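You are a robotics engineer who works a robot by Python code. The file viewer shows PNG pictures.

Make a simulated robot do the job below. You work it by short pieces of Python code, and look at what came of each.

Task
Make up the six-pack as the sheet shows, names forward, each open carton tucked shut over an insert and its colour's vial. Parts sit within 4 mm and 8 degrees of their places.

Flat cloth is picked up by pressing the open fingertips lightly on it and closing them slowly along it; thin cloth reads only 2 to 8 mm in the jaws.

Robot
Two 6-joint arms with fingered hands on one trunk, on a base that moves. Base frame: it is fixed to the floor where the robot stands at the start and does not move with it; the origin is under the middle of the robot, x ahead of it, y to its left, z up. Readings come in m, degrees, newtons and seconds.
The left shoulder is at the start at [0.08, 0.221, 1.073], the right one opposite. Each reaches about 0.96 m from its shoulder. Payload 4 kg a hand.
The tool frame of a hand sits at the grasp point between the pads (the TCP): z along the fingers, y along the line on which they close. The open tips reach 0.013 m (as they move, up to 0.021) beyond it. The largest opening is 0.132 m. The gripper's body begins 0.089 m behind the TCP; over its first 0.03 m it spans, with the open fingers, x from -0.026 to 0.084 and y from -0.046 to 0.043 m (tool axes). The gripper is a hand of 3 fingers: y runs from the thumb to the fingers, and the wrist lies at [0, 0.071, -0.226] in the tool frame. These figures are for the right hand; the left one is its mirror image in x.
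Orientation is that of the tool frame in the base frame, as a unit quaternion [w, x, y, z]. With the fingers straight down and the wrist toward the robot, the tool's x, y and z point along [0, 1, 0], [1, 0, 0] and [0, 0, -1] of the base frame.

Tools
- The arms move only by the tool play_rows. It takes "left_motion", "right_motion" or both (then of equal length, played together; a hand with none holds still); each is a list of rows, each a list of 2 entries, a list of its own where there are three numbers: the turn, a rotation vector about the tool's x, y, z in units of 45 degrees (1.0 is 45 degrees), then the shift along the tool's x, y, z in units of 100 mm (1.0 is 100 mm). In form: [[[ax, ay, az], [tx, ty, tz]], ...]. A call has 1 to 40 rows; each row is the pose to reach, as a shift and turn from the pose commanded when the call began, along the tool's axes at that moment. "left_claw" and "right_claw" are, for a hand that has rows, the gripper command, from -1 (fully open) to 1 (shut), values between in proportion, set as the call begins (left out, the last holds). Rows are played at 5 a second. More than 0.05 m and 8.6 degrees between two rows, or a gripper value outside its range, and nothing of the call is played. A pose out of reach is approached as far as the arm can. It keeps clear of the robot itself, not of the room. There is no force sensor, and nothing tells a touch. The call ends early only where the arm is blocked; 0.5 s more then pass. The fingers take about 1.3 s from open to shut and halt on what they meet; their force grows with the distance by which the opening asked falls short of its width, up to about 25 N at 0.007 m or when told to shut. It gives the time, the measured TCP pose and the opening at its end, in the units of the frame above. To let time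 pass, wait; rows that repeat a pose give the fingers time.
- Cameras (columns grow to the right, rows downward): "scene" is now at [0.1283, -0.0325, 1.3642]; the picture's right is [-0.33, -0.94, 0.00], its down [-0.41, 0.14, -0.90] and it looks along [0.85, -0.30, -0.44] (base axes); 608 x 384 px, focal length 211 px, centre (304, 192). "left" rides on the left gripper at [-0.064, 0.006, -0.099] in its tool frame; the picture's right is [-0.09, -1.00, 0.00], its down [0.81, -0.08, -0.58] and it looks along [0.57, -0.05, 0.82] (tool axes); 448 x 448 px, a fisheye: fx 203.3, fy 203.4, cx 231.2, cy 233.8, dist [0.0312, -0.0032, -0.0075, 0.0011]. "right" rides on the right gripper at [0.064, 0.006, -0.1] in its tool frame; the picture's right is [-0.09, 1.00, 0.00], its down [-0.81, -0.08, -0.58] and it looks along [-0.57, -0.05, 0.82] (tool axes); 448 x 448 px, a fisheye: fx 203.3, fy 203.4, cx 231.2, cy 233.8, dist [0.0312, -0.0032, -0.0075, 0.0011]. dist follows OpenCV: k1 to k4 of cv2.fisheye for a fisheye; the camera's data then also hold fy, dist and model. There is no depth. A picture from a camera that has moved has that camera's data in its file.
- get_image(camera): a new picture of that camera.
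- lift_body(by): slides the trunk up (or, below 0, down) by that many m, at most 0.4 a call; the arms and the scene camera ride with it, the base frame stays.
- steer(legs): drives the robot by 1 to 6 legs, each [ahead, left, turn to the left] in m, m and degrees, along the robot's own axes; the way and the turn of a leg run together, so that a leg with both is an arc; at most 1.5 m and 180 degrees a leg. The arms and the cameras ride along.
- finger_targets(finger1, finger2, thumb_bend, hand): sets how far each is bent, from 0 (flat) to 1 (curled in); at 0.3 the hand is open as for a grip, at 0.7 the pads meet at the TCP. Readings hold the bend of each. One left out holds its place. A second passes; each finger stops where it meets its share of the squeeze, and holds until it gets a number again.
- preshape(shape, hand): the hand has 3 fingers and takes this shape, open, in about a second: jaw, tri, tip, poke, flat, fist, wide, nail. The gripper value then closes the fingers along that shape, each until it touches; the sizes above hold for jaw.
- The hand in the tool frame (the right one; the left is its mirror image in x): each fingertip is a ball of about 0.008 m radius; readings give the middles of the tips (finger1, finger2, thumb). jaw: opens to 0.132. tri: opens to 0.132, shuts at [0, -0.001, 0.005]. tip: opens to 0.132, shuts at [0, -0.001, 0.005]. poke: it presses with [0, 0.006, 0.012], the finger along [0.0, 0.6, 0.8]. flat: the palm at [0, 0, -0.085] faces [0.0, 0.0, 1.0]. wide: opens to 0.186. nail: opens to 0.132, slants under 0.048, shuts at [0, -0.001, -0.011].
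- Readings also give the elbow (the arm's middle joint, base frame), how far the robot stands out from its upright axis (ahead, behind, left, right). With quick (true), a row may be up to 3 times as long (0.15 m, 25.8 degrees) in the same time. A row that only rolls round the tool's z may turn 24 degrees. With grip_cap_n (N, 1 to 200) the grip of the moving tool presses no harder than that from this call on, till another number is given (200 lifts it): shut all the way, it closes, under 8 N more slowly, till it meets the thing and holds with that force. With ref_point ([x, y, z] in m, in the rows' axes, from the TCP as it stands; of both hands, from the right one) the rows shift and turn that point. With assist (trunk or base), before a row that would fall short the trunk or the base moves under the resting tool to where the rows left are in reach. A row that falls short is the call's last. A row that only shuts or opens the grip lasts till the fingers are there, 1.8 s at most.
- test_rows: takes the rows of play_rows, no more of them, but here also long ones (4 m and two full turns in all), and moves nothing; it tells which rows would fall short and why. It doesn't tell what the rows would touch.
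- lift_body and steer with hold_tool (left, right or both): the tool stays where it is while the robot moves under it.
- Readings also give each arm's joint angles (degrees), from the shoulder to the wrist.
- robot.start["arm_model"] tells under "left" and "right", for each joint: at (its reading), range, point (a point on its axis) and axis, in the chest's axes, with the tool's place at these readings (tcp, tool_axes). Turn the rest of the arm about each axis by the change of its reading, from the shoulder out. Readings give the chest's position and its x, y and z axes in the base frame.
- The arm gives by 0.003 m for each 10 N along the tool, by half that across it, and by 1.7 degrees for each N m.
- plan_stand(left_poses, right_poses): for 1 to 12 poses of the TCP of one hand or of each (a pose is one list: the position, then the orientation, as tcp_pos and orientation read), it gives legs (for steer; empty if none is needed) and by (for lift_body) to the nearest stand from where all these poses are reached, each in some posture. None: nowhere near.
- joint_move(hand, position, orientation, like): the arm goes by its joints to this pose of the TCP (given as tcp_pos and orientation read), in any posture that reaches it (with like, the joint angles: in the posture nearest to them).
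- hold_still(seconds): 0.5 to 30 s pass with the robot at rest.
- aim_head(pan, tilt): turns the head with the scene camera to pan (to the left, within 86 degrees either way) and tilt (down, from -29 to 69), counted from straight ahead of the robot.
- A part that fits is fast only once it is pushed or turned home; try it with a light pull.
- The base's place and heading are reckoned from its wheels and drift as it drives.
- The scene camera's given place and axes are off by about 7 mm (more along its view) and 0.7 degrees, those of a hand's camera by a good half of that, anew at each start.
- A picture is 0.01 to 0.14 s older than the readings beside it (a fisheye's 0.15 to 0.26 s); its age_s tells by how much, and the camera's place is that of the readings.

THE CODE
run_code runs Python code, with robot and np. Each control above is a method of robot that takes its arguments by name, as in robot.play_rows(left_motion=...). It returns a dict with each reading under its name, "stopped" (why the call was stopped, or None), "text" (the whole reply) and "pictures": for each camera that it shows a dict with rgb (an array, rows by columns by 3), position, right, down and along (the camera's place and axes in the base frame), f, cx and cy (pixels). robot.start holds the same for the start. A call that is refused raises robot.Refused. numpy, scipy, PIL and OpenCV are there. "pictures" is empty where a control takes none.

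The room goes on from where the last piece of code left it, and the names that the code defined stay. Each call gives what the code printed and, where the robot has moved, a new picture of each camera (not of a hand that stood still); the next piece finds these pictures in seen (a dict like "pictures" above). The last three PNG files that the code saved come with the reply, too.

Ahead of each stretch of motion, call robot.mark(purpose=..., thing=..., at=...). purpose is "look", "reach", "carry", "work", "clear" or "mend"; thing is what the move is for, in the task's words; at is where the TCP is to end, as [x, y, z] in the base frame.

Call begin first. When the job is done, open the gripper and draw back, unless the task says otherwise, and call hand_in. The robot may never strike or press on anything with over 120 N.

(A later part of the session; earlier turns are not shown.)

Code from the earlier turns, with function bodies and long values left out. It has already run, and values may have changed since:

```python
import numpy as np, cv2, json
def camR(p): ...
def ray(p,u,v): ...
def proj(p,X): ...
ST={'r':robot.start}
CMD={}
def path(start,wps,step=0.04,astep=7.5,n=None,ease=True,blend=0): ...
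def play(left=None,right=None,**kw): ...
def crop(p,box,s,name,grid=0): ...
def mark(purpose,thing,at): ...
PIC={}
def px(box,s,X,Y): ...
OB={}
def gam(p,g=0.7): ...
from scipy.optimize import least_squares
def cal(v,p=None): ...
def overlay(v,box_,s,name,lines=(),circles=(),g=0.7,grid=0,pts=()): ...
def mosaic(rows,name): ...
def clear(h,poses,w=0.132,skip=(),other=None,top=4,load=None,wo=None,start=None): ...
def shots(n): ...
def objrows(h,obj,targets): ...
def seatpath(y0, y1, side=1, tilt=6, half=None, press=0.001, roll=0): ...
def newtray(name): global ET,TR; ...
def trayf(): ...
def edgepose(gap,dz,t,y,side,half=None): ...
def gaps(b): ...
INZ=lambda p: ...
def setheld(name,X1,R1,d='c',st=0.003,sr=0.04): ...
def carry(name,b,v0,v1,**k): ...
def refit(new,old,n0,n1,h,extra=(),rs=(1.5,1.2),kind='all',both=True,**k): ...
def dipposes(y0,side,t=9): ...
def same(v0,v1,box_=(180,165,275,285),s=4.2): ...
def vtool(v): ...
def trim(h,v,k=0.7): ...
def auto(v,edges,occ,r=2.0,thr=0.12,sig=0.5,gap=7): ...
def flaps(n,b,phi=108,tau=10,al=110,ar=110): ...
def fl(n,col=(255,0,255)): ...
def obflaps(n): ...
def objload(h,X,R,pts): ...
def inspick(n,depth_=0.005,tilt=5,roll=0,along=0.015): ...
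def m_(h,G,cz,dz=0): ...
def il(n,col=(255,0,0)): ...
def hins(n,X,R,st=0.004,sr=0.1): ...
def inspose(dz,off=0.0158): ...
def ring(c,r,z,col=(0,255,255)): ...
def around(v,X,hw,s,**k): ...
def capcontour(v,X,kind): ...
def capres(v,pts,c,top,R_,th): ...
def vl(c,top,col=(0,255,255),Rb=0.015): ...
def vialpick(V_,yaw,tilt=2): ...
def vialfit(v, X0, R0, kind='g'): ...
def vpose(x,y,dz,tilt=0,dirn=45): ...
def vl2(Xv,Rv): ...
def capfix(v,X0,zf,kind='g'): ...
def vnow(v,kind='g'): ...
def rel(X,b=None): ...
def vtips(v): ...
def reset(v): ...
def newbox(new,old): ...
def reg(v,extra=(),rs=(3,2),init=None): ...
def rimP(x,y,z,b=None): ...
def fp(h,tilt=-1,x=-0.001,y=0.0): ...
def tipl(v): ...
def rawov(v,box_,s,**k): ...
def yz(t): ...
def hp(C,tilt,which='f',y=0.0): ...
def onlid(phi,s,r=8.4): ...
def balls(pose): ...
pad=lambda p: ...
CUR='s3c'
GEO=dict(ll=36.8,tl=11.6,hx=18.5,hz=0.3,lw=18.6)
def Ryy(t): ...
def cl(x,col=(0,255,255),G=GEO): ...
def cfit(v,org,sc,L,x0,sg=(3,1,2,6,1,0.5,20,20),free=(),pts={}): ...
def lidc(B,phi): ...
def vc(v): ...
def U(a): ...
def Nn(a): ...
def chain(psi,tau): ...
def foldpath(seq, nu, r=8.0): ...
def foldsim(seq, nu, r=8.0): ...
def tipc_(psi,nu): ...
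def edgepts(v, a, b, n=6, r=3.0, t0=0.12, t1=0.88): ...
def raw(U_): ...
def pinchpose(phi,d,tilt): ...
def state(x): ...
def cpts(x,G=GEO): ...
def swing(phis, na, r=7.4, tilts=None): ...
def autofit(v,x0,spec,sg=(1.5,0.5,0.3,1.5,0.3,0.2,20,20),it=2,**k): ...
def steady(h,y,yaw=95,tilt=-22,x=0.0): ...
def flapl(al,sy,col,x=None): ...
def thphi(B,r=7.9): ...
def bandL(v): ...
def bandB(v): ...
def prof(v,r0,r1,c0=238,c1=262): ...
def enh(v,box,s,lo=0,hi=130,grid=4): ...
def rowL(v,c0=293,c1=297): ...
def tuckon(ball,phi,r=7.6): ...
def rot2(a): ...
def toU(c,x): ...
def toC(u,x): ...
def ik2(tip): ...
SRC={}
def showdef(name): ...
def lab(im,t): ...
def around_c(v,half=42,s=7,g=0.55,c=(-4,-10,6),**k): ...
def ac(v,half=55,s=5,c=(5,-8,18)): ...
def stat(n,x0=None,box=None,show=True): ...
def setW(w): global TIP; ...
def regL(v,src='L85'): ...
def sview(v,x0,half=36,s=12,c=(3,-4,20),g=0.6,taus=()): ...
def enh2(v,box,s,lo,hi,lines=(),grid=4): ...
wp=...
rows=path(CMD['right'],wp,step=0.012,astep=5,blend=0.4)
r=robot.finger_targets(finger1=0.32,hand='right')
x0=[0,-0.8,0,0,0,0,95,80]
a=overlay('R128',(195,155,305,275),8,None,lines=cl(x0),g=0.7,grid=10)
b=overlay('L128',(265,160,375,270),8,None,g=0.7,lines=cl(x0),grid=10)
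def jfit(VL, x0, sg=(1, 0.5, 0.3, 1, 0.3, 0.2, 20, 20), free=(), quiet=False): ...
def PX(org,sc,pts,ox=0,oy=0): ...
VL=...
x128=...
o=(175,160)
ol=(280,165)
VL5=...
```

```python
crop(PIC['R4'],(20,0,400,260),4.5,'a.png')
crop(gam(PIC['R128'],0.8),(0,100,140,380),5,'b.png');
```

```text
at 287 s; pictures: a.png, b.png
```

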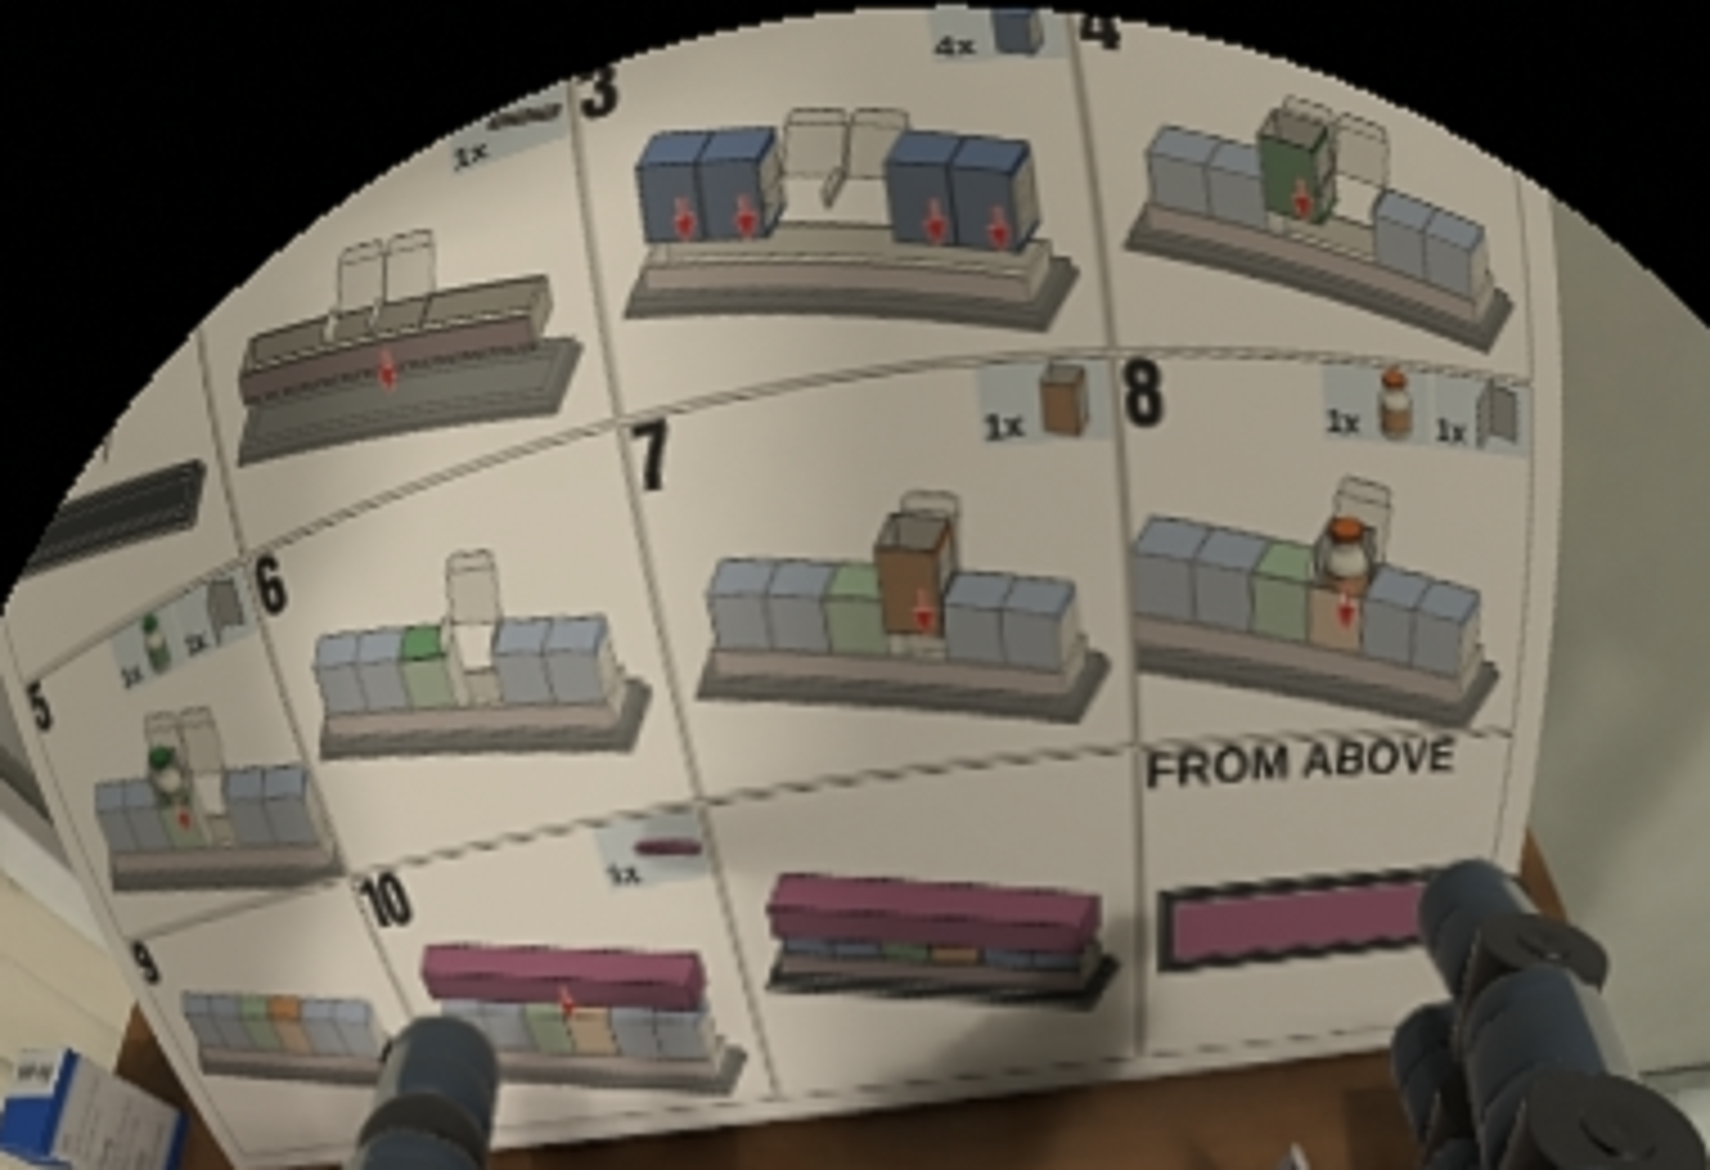

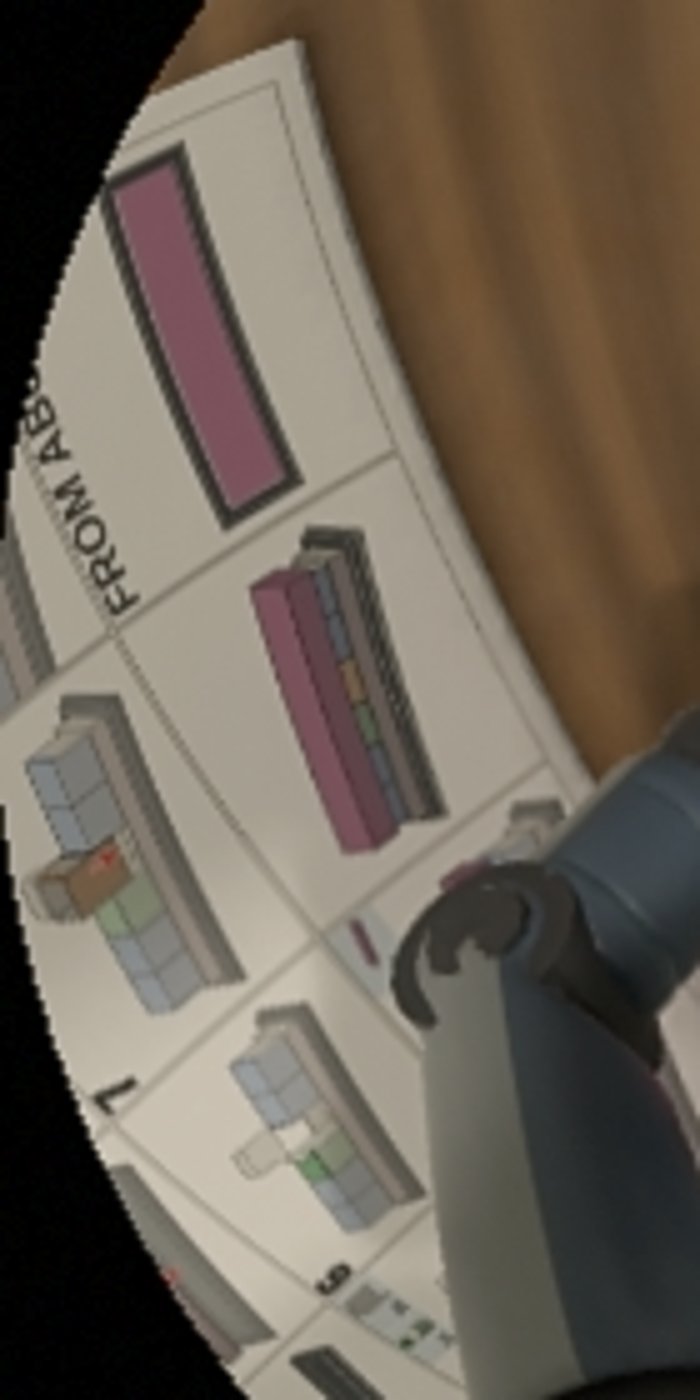

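```python
TIP={'f':np.array([0.0375,0.0050]),'th':np.array([-0.0386,0.0042])}
print(balls(CMD['right']))
rows=[hp((-1,z),-5,'f',y=-0.0053) for z in(13,8,5.5,4.5)]
r=play(right=rows)
shots(129); reg('R129',init='R128',rs=(3,2,1.5)); regL('L129','L125'); print(rel(vtips('R129')),r['right_fingertips'])
x0=[-0.5,-1.5,0,0,0,0,97,97]; L=cl(x0)[:4]
for al,col in((0,(255,255,0)),(-20,(0,255,0)),(-40,(255,0,0))): L+=flapl(al,1,col,x0)
a=overlay('R129',(240,185,325,270),10,None,lines=L,g=0.55,grid=10); b=overlay('L129',(265,170,350,255),10,None,g=0.55,lines=L,grid=10)
mosaic([[a,b],[overlay('R129',(240,185,325,270),10,None,g=0.55),overlay('L129',(265,170,350,255),10,None,g=0.55)]],'a.png')
```

```text
[array([-0.6, 19.9]), array([75.1, 27.4])]
t 288.1 stopped None chest [0.2784, -0.004, 1.4717]
  right [ 0.4407 -0.1033  0.9123] err mm [-4.  -0.1  4.8] deg 0.8 w 0.0949 q [-23.6, -12.7, 0.0, 114.6, -18.6, -61.4, -153.0]
R129 t0=-1.8(0.2) r0=0.2(0.1) t1=1.0(0.3) r1=0.2(0.1) t2=0.3(0.2) r2=-0.2(0.1)
[[-35.9 -15.7   4.9]
 [ -2.1   7.7   7.5]
 [ 72.4  -4.   14.1]] [[0.0121, 0.0703, 0.0048], [-0.0116, 0.0366, 0.0049], [-0.0004, -0.0383, 0.0041]]
at 288 s; pictures: scene, right, a.png
```

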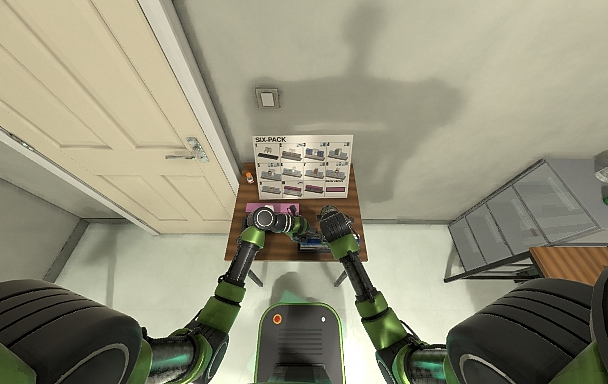

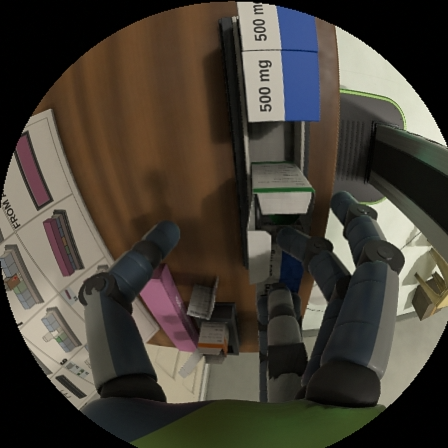

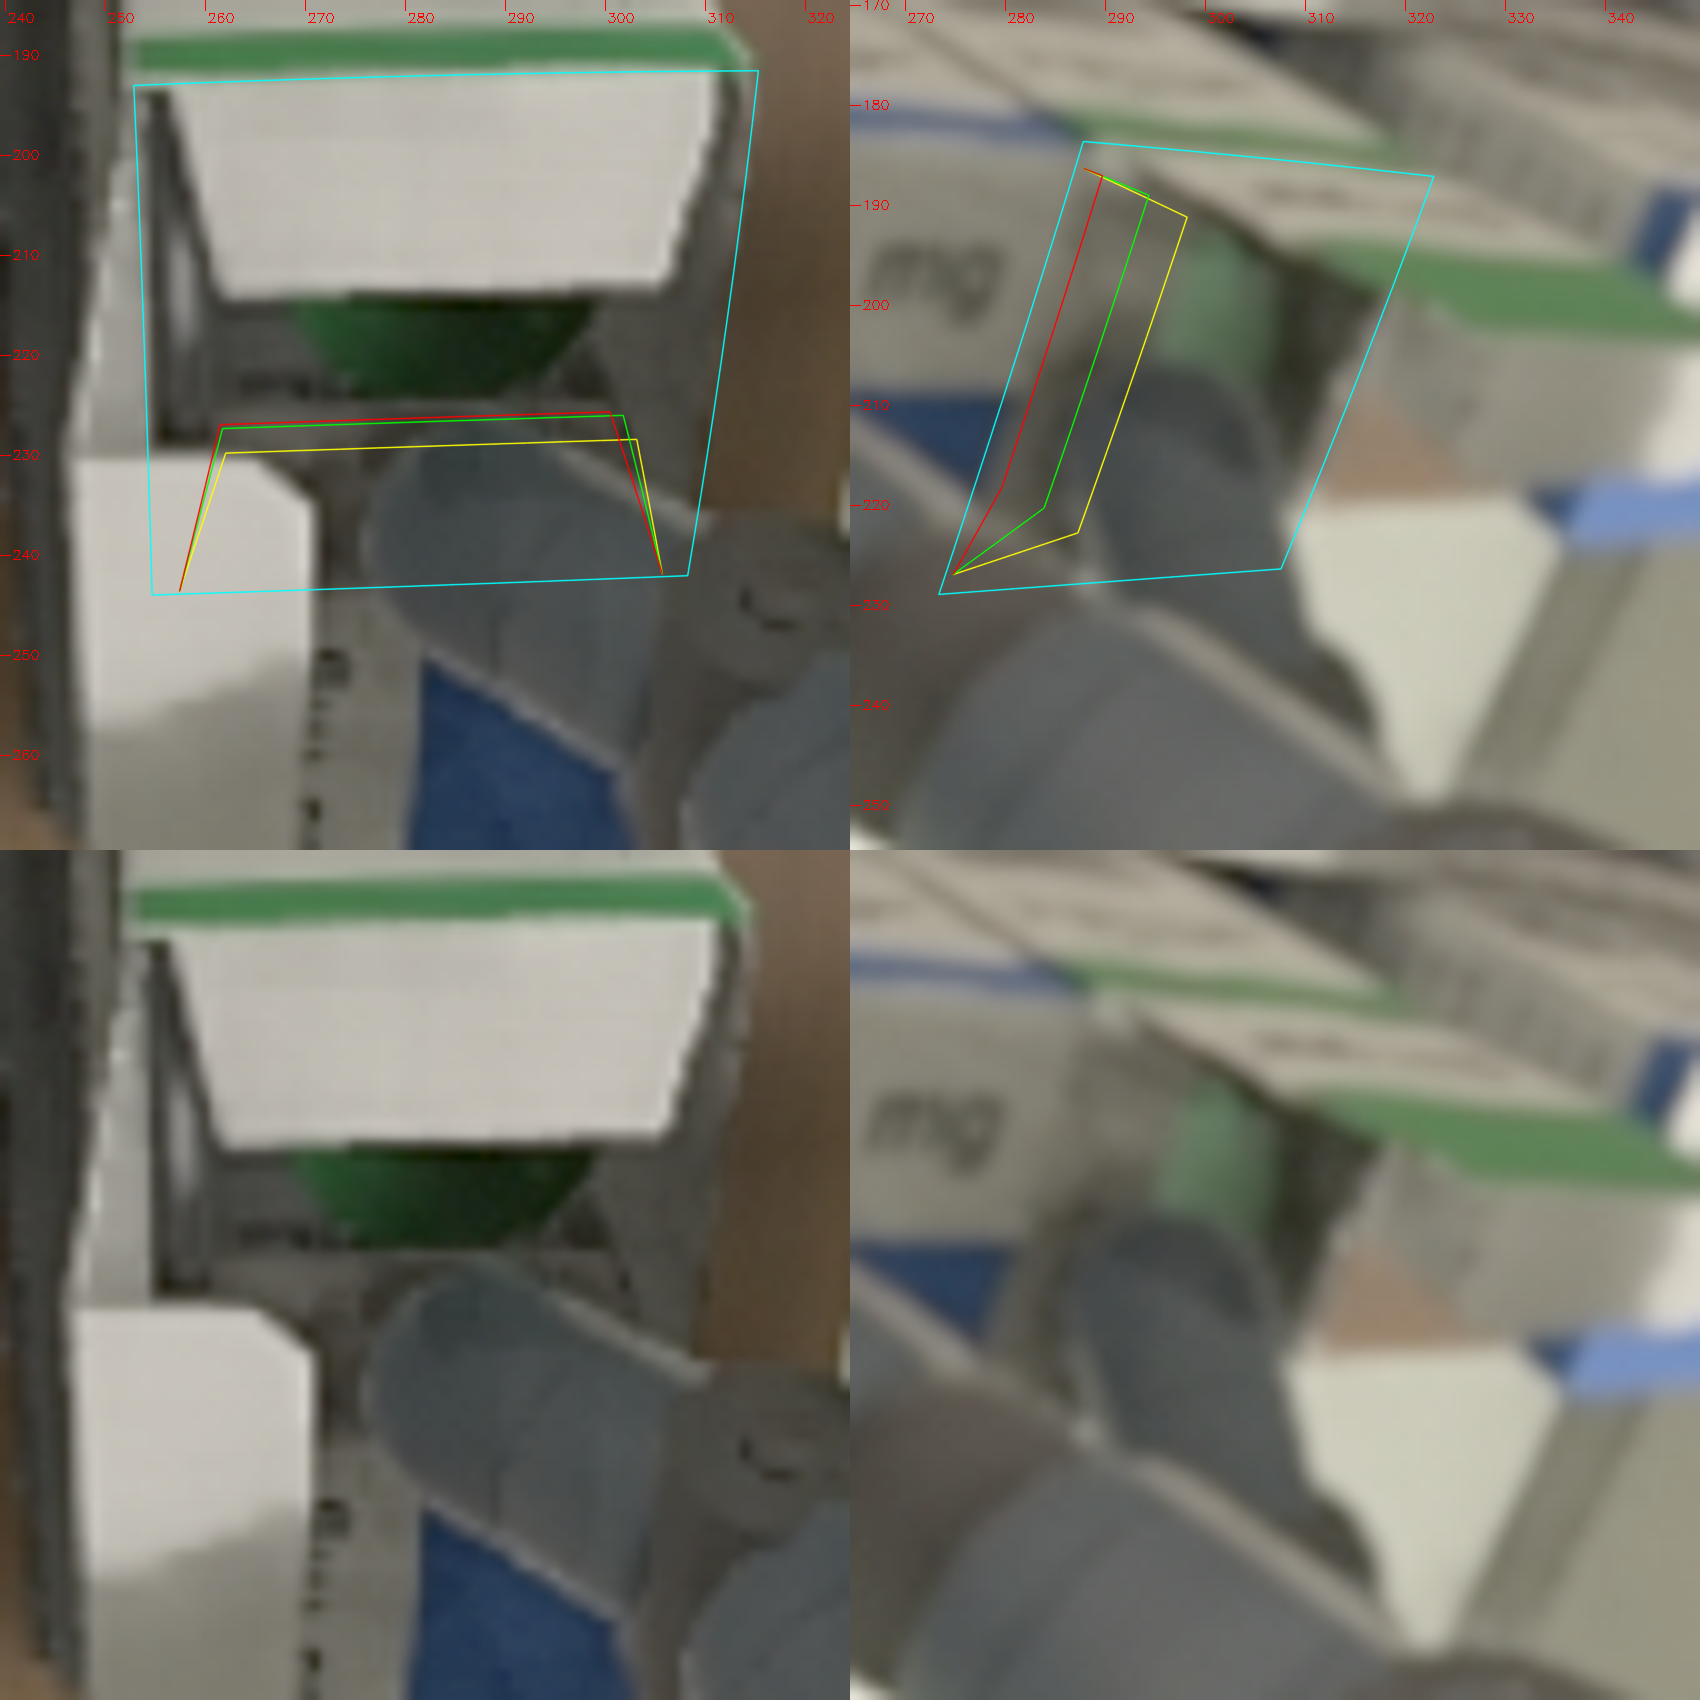

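```python
rows=[hp((-1,10),-5,'f',y=-0.0056),hp((-1,16),-5,'f',y=-0.009),hp((-1,18),-5,'f',y=-0.016),hp((-1,16.5),-5,'f',y=-0.0205)]
r=play(right=rows)
shots(130); reg('R130',init='R128',rs=(3,2,1.5)); regL('L130','L125'); print(rel(vtips('R130')),r['right_fingertips'])
x0=[0,-1.5,0,0,0,0,97,97]; L=cl(x0)[:4]
for al,col in((0,(255,255,0)),(20,(0,255,0))): L+=flapl(al,1,col,x0)
a=overlay('R130',(240,195,325,280),10,None,lines=L,g=0.55,grid=10); b=overlay('L130',(265,170,350,255),10,None,g=0.55,lines=L,grid=10)
mosaic([[a,b],[overlay('L128',(265,170,350,255),10,None,g=0.55),overlay('L130',(265,170,350,255),10,None,g=0.55)]],'a.png')
```

```text
t 289.4 stopped None chest [0.2786, -0.0044, 1.4717]
  right [ 0.4422 -0.1163  0.9181] err mm [-2.6  2.1 -1.4] deg 0.4 w 0.0949 q [-21.0, -13.5, 0.0, 116.6, -16.7, -61.6, -156.2]
R130 t0=-0.2(0.2) r0=0.3(0.1) t1=2.2(0.2) r1=0.3(0.1) t2=3.0(0.1) r2=-0.3(0.1)
[[-35.8 -28.8  13.7]
 [ -3.3  -4.6  15.5]
 [ 72.5 -16.9  23. ]] [[0.0121, 0.0703, 0.0048], [-0.0123, 0.0379, 0.0055], [-0.0004, -0.0383, 0.0041]]
at 289 s; pictures: scene, right, a.png
```

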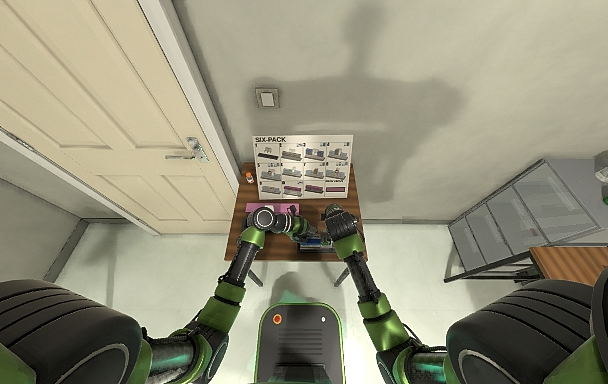

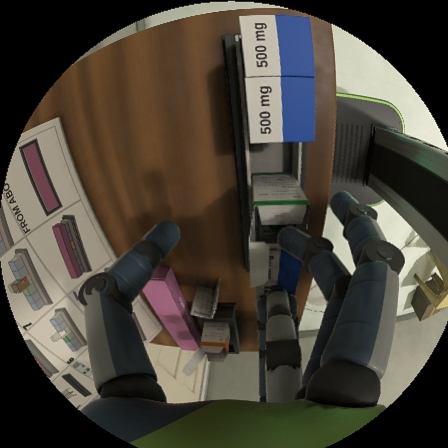

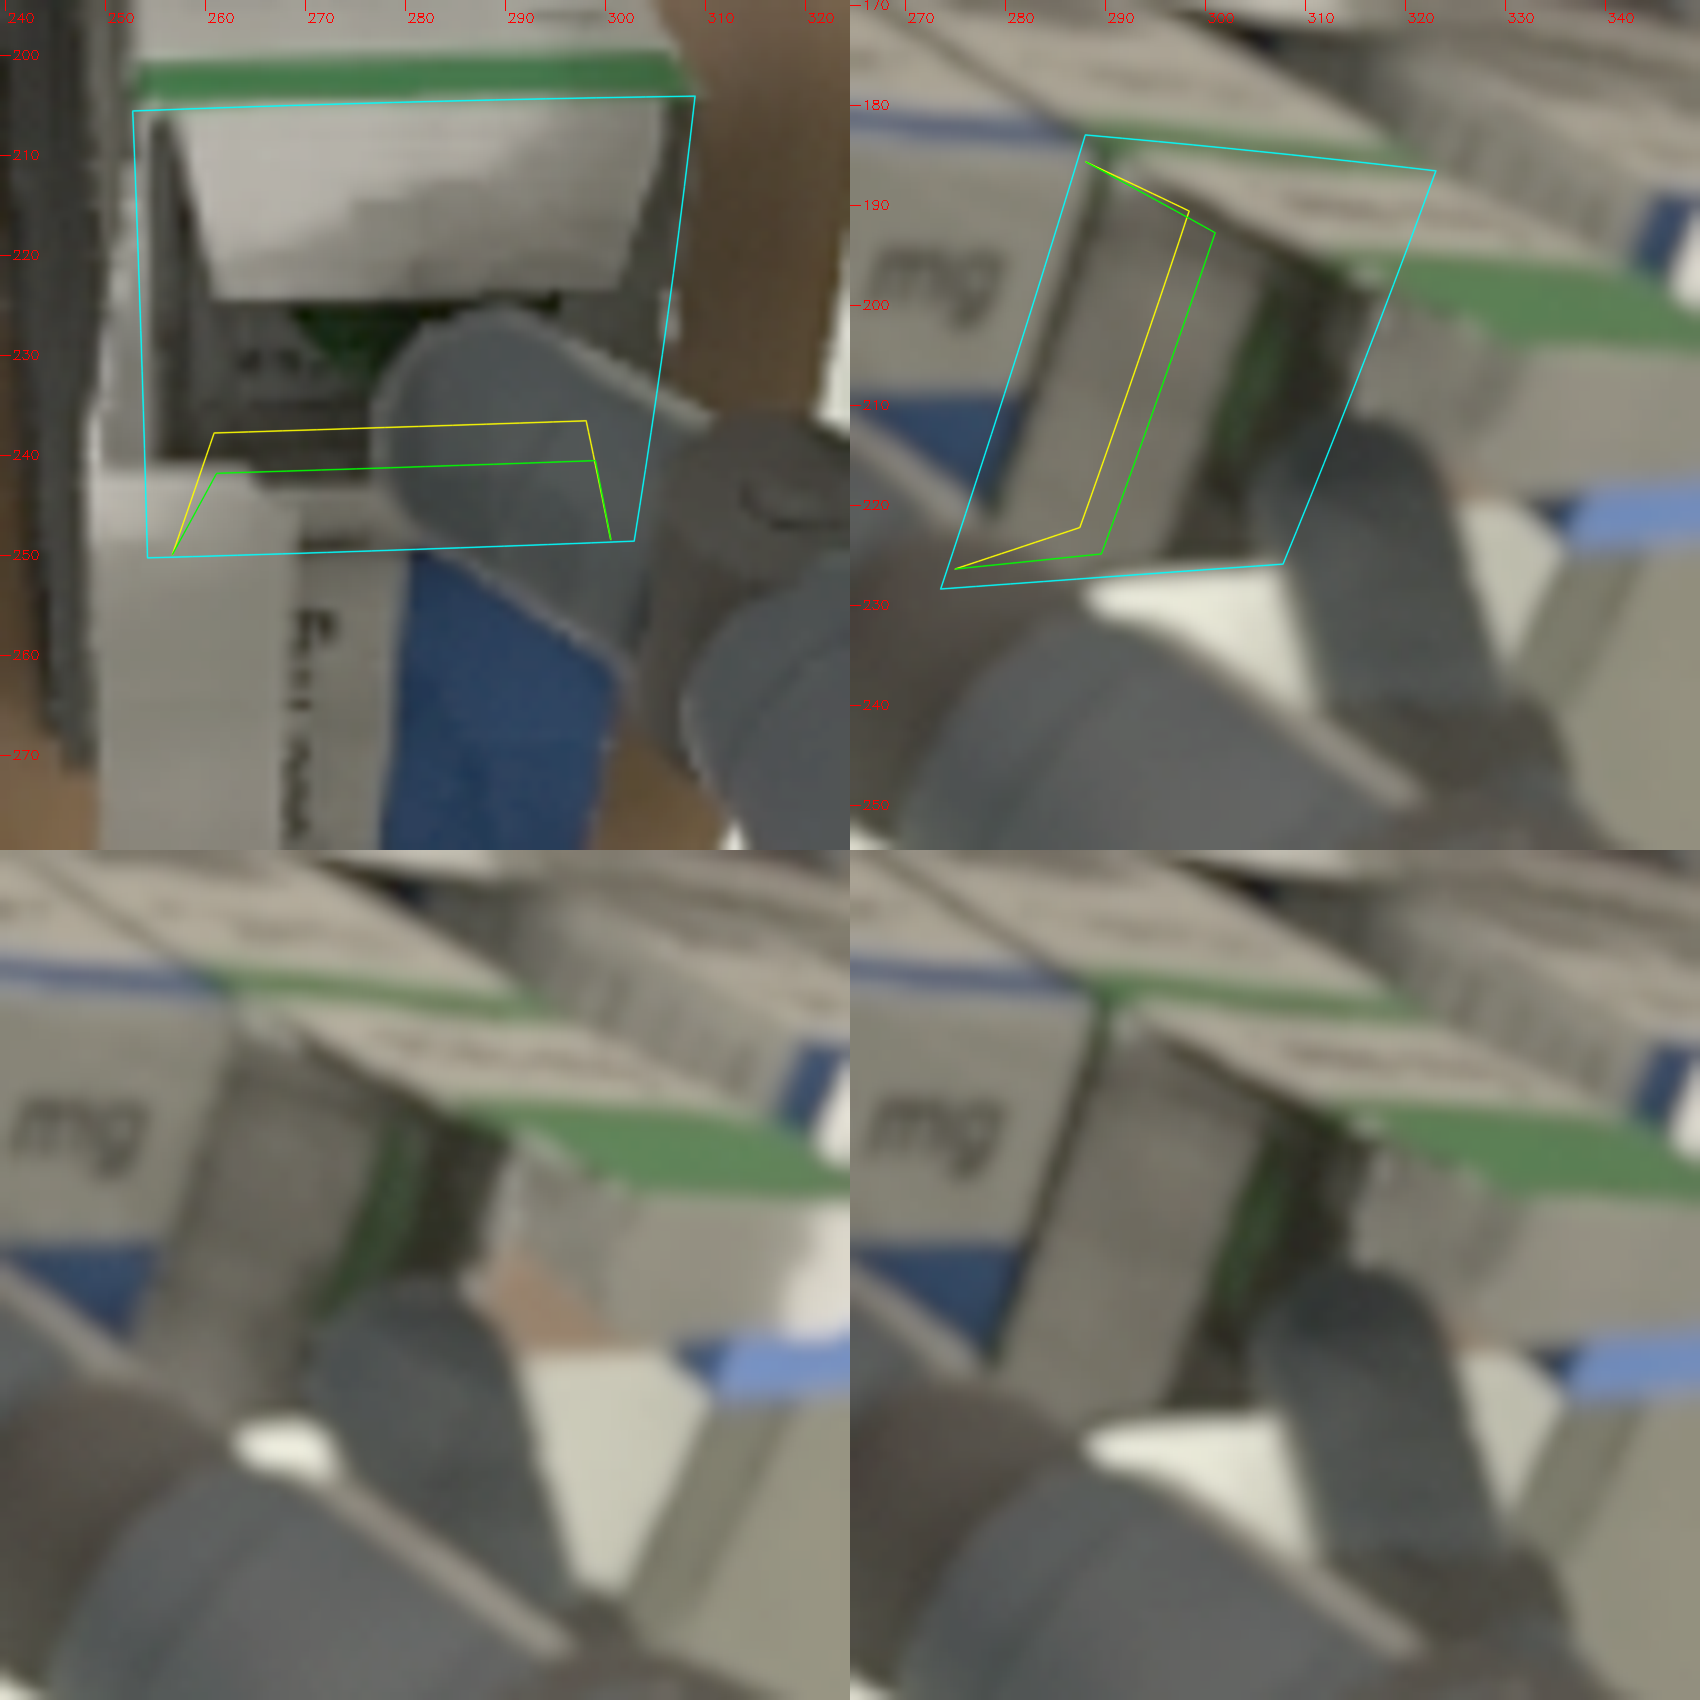

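```python
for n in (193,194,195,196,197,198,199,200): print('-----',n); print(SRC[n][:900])
ims=[]
for v in ('R99','R100','R102','R103'):
    L=[]
    for ph,col in((0,(0,255,255)),(7,(255,255,0)),(14,(255,0,0))): L+=[(l[0],l[1],col) for l in cl([0.3,-0.8,0.3,0,0,0,ph,100])[7:10]]
    L+=cl([0.3,-0.8,0.3,0,0,0,0,100],(255,255,255))[:2]
    u=proj(cal(v),rimP(-0.004,-0.006,0.001))[0].astype(int)
    ims.append(lab(overlay(v,(u[0]-40,u[1]-30,u[0]+40,u[1]+40),11,None,g=0.7,lines=L),v))
mosaic([ims[:2],ims[2:]],'a.png')
mosaic([[lab(overlay('L%d'%n,(270,175,346,240),11,None,g=0.6),'L%d'%n) for n in r_] for r_ in((99,100),(102,103))],'b.png')
```

```text
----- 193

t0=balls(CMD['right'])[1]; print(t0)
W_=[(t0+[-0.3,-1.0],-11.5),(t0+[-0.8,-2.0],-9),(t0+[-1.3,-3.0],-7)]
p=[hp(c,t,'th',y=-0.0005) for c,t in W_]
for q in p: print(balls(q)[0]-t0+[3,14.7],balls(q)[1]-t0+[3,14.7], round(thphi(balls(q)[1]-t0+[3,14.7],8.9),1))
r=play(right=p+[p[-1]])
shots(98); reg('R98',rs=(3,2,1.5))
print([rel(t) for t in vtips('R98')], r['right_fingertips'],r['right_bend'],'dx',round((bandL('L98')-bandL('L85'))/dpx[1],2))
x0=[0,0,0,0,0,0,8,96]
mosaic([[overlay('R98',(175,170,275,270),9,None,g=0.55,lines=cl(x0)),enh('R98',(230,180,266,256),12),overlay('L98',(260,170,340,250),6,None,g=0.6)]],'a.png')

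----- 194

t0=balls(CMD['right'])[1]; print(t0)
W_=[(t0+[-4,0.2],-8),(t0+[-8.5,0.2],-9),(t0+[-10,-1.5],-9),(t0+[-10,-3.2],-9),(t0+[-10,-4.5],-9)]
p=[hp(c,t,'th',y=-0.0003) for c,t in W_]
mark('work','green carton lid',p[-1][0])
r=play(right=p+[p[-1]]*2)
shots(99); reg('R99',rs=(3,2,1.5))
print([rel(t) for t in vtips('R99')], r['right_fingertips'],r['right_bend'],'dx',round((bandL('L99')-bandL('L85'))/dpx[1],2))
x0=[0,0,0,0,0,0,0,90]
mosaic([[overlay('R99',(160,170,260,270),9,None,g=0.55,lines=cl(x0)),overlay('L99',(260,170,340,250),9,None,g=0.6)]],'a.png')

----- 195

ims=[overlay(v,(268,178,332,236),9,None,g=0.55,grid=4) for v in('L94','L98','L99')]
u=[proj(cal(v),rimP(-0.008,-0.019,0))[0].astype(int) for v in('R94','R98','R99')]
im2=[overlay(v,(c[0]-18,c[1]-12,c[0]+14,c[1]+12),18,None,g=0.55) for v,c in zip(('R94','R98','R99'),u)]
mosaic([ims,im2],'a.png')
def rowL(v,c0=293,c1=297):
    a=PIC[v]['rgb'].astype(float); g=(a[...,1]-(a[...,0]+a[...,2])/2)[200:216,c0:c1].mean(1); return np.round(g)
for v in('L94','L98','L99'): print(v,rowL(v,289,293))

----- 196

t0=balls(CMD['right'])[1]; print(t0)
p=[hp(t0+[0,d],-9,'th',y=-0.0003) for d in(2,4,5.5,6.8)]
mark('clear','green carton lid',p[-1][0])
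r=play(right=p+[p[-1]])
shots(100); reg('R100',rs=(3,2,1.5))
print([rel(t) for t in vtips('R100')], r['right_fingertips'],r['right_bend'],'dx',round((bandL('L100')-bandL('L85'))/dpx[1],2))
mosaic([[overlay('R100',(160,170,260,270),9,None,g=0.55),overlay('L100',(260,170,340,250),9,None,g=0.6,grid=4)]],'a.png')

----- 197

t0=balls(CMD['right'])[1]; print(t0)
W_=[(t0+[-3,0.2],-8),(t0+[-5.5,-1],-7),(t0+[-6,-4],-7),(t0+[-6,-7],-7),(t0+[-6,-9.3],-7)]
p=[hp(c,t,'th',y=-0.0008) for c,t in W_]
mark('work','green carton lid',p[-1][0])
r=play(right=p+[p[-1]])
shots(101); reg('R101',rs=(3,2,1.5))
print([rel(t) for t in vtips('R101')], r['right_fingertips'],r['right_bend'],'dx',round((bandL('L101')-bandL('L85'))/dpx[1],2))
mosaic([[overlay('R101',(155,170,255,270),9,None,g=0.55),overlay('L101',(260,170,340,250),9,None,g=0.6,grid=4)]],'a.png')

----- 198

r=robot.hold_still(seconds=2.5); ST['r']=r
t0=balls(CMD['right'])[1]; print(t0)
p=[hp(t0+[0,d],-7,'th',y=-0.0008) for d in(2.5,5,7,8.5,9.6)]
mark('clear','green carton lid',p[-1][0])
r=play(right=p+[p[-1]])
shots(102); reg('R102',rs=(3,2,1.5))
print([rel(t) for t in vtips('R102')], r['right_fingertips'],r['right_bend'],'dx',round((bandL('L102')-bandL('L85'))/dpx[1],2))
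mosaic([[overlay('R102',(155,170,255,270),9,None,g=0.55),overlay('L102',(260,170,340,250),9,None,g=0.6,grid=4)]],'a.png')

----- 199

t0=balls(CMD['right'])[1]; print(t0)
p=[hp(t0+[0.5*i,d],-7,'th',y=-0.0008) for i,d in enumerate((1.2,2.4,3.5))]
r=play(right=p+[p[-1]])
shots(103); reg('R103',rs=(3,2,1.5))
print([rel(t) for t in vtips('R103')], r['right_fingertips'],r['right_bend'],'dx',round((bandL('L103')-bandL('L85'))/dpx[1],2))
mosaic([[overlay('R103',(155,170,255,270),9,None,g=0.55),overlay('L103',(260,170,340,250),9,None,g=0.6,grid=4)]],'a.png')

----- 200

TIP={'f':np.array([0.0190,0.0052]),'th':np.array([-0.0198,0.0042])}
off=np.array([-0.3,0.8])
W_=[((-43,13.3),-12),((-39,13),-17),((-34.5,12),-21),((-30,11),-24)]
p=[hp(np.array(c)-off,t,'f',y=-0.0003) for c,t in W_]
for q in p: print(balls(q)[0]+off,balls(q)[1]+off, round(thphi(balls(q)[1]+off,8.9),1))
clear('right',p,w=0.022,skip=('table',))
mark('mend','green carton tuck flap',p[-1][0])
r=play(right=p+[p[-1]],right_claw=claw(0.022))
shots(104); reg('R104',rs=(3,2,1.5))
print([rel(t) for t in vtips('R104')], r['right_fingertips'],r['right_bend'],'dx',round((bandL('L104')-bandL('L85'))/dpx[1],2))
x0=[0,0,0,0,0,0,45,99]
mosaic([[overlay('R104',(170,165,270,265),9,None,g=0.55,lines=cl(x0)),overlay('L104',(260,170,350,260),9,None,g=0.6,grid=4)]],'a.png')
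at 289 s; pictures: a.png, b.png
```

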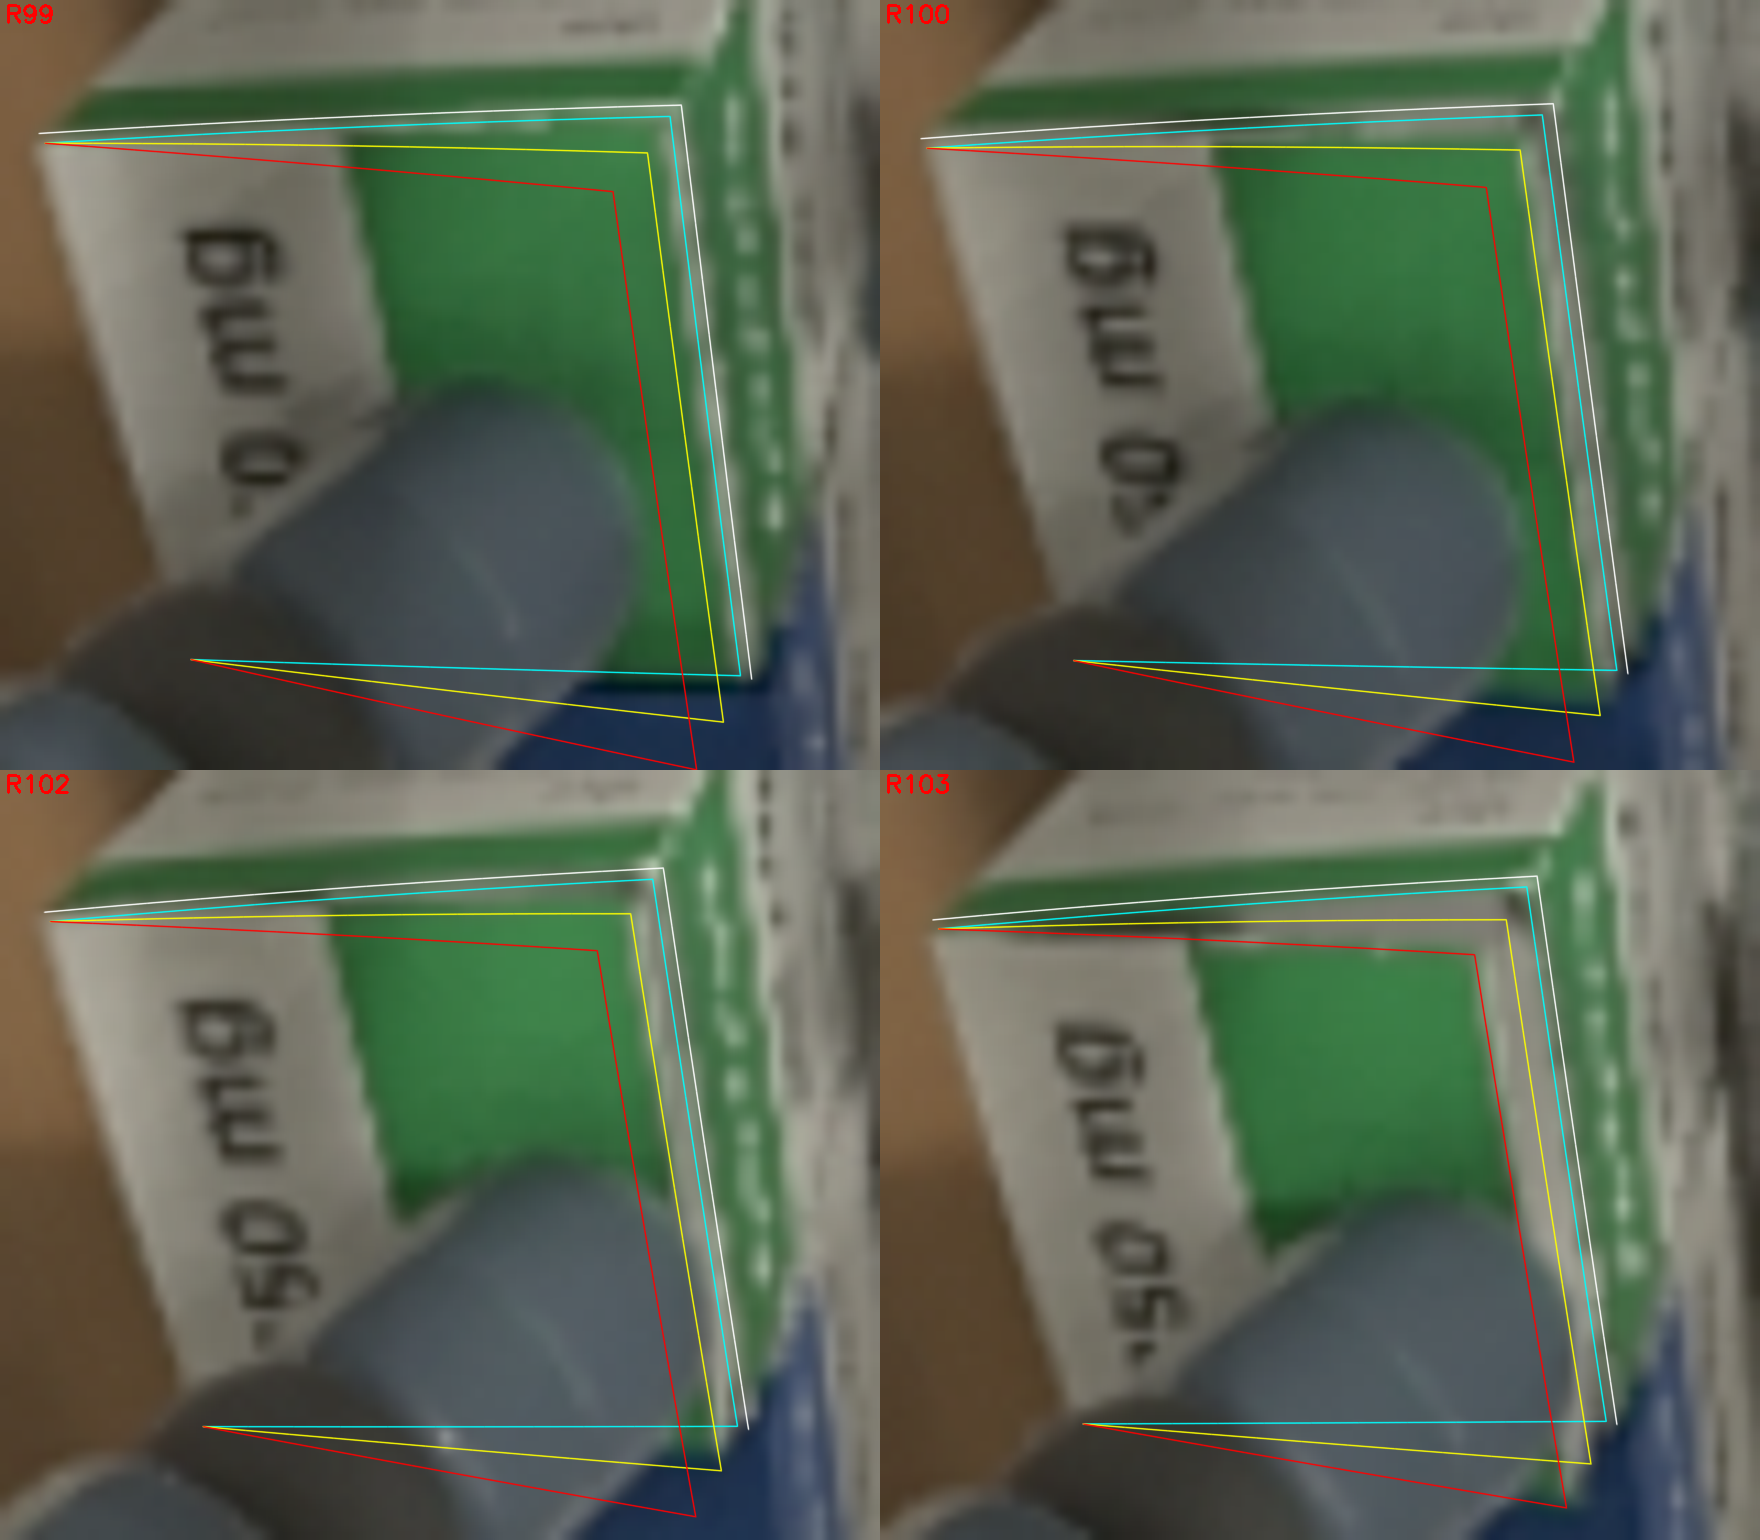

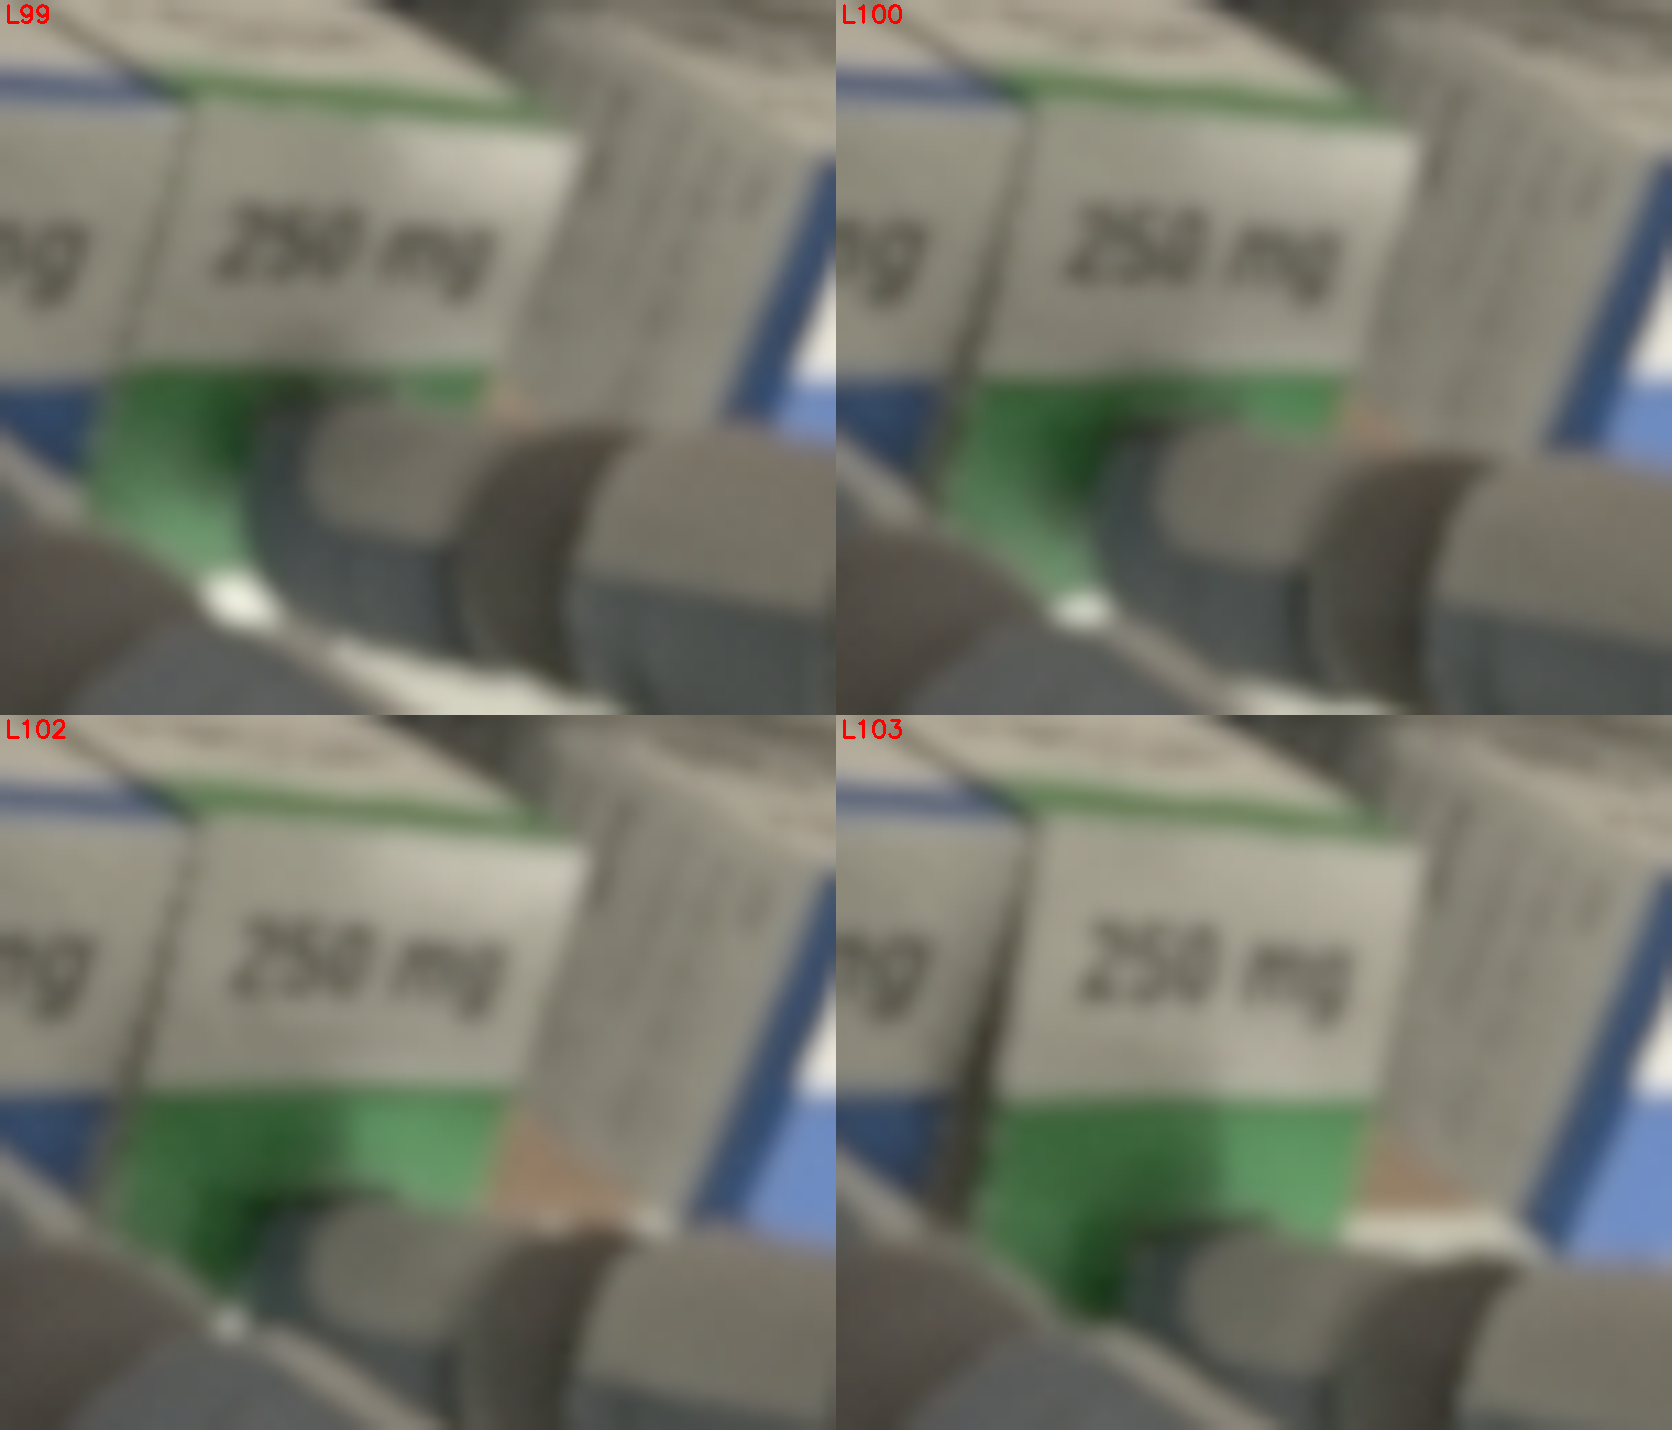

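```python
GEO['tl']=11.0
def big(v,c,half=34,s=13,g=0.7,L=()):
    u=proj(cal(v),rimP(*(np.array(c)/1000)))[0].astype(int); bx=(u[0]-half,u[1]-half-6,u[0]+half-10,u[1]+half+6)
    return lab(overlay(v,bx,s,None,g=g,lines=L,grid=10),'      '+v)
mosaic([[big('R73',(24,0,36),s=10),big('R75',(18,0,36),s=10),big('R79',(18,0,36),s=10)],[big('R82',(6,0,36),s=10),big('R86',(0,0,34),s=10),big('R88',(-16,0,18),s=10)]],'a.png')
print(SRC[167][:700]); print(SRC[169][:1200])
```

```text
org=(185,150); sc=7
x,B=cfit('R88',org,sc,{'BRT-FRT':[(20,252),(180,245),(350,241)],'FRT-FRB':[(375,205)],'FRT-FLT':[(362,270),(368,330)],'eL-eR':[(231,355),(255,520),(280,700)],'hR-eR':[(10,268),(95,302),(190,335)],'tL-tR':[(381,400),(386,520),(391,640)]},[-1,0,0,-1,0,0,37,70],sg=(3,1,0.7,1.5,1,0.5,20,20))
XC=x
a=overlay('R88',(170,150,290,280),7,None,lines=cl(x),g=0.55)
reg('L88',init='L87')
b=overlay('L88',(250,150,370,280),7,None,lines=cl(x),g=0.6)
mosaic([[a,b]],'a.png')
P=cpts(x)[0]; print({k:rel(P[k]) for k in('eR','tR','hR')})


W_=[((-31,18.7),-5),(fs[0][0],1.0),(fs[1][0],0.5),(fs[2][0],0),(fs[3][0],-0.5),(fs[4][0],-1),(fs[4][0]+[1.8,0],-1)]
p=[hp(np.array(c)-off,t,'f',y=0.0) for c,t in W_]
mark('work','green carton tuck flap',p[-1][0])
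r=play(right=p+[p[-1]])
shots(89); reg('R89')
print([rel(t) for t in vtips('R89')], r['right_fingertips'])
x0=[1.5,0,0,1.2,0,0,33,100]
a=overlay('R89',(185,150,305,280),7,None,lines=cl(x0),g=0.55)
b=overlay('L89',(250,150,370,280),7,None,lines=[],g=0.6)
mosaic([[a,b]],'a.png')
at 289 s; pictures: a.png
```

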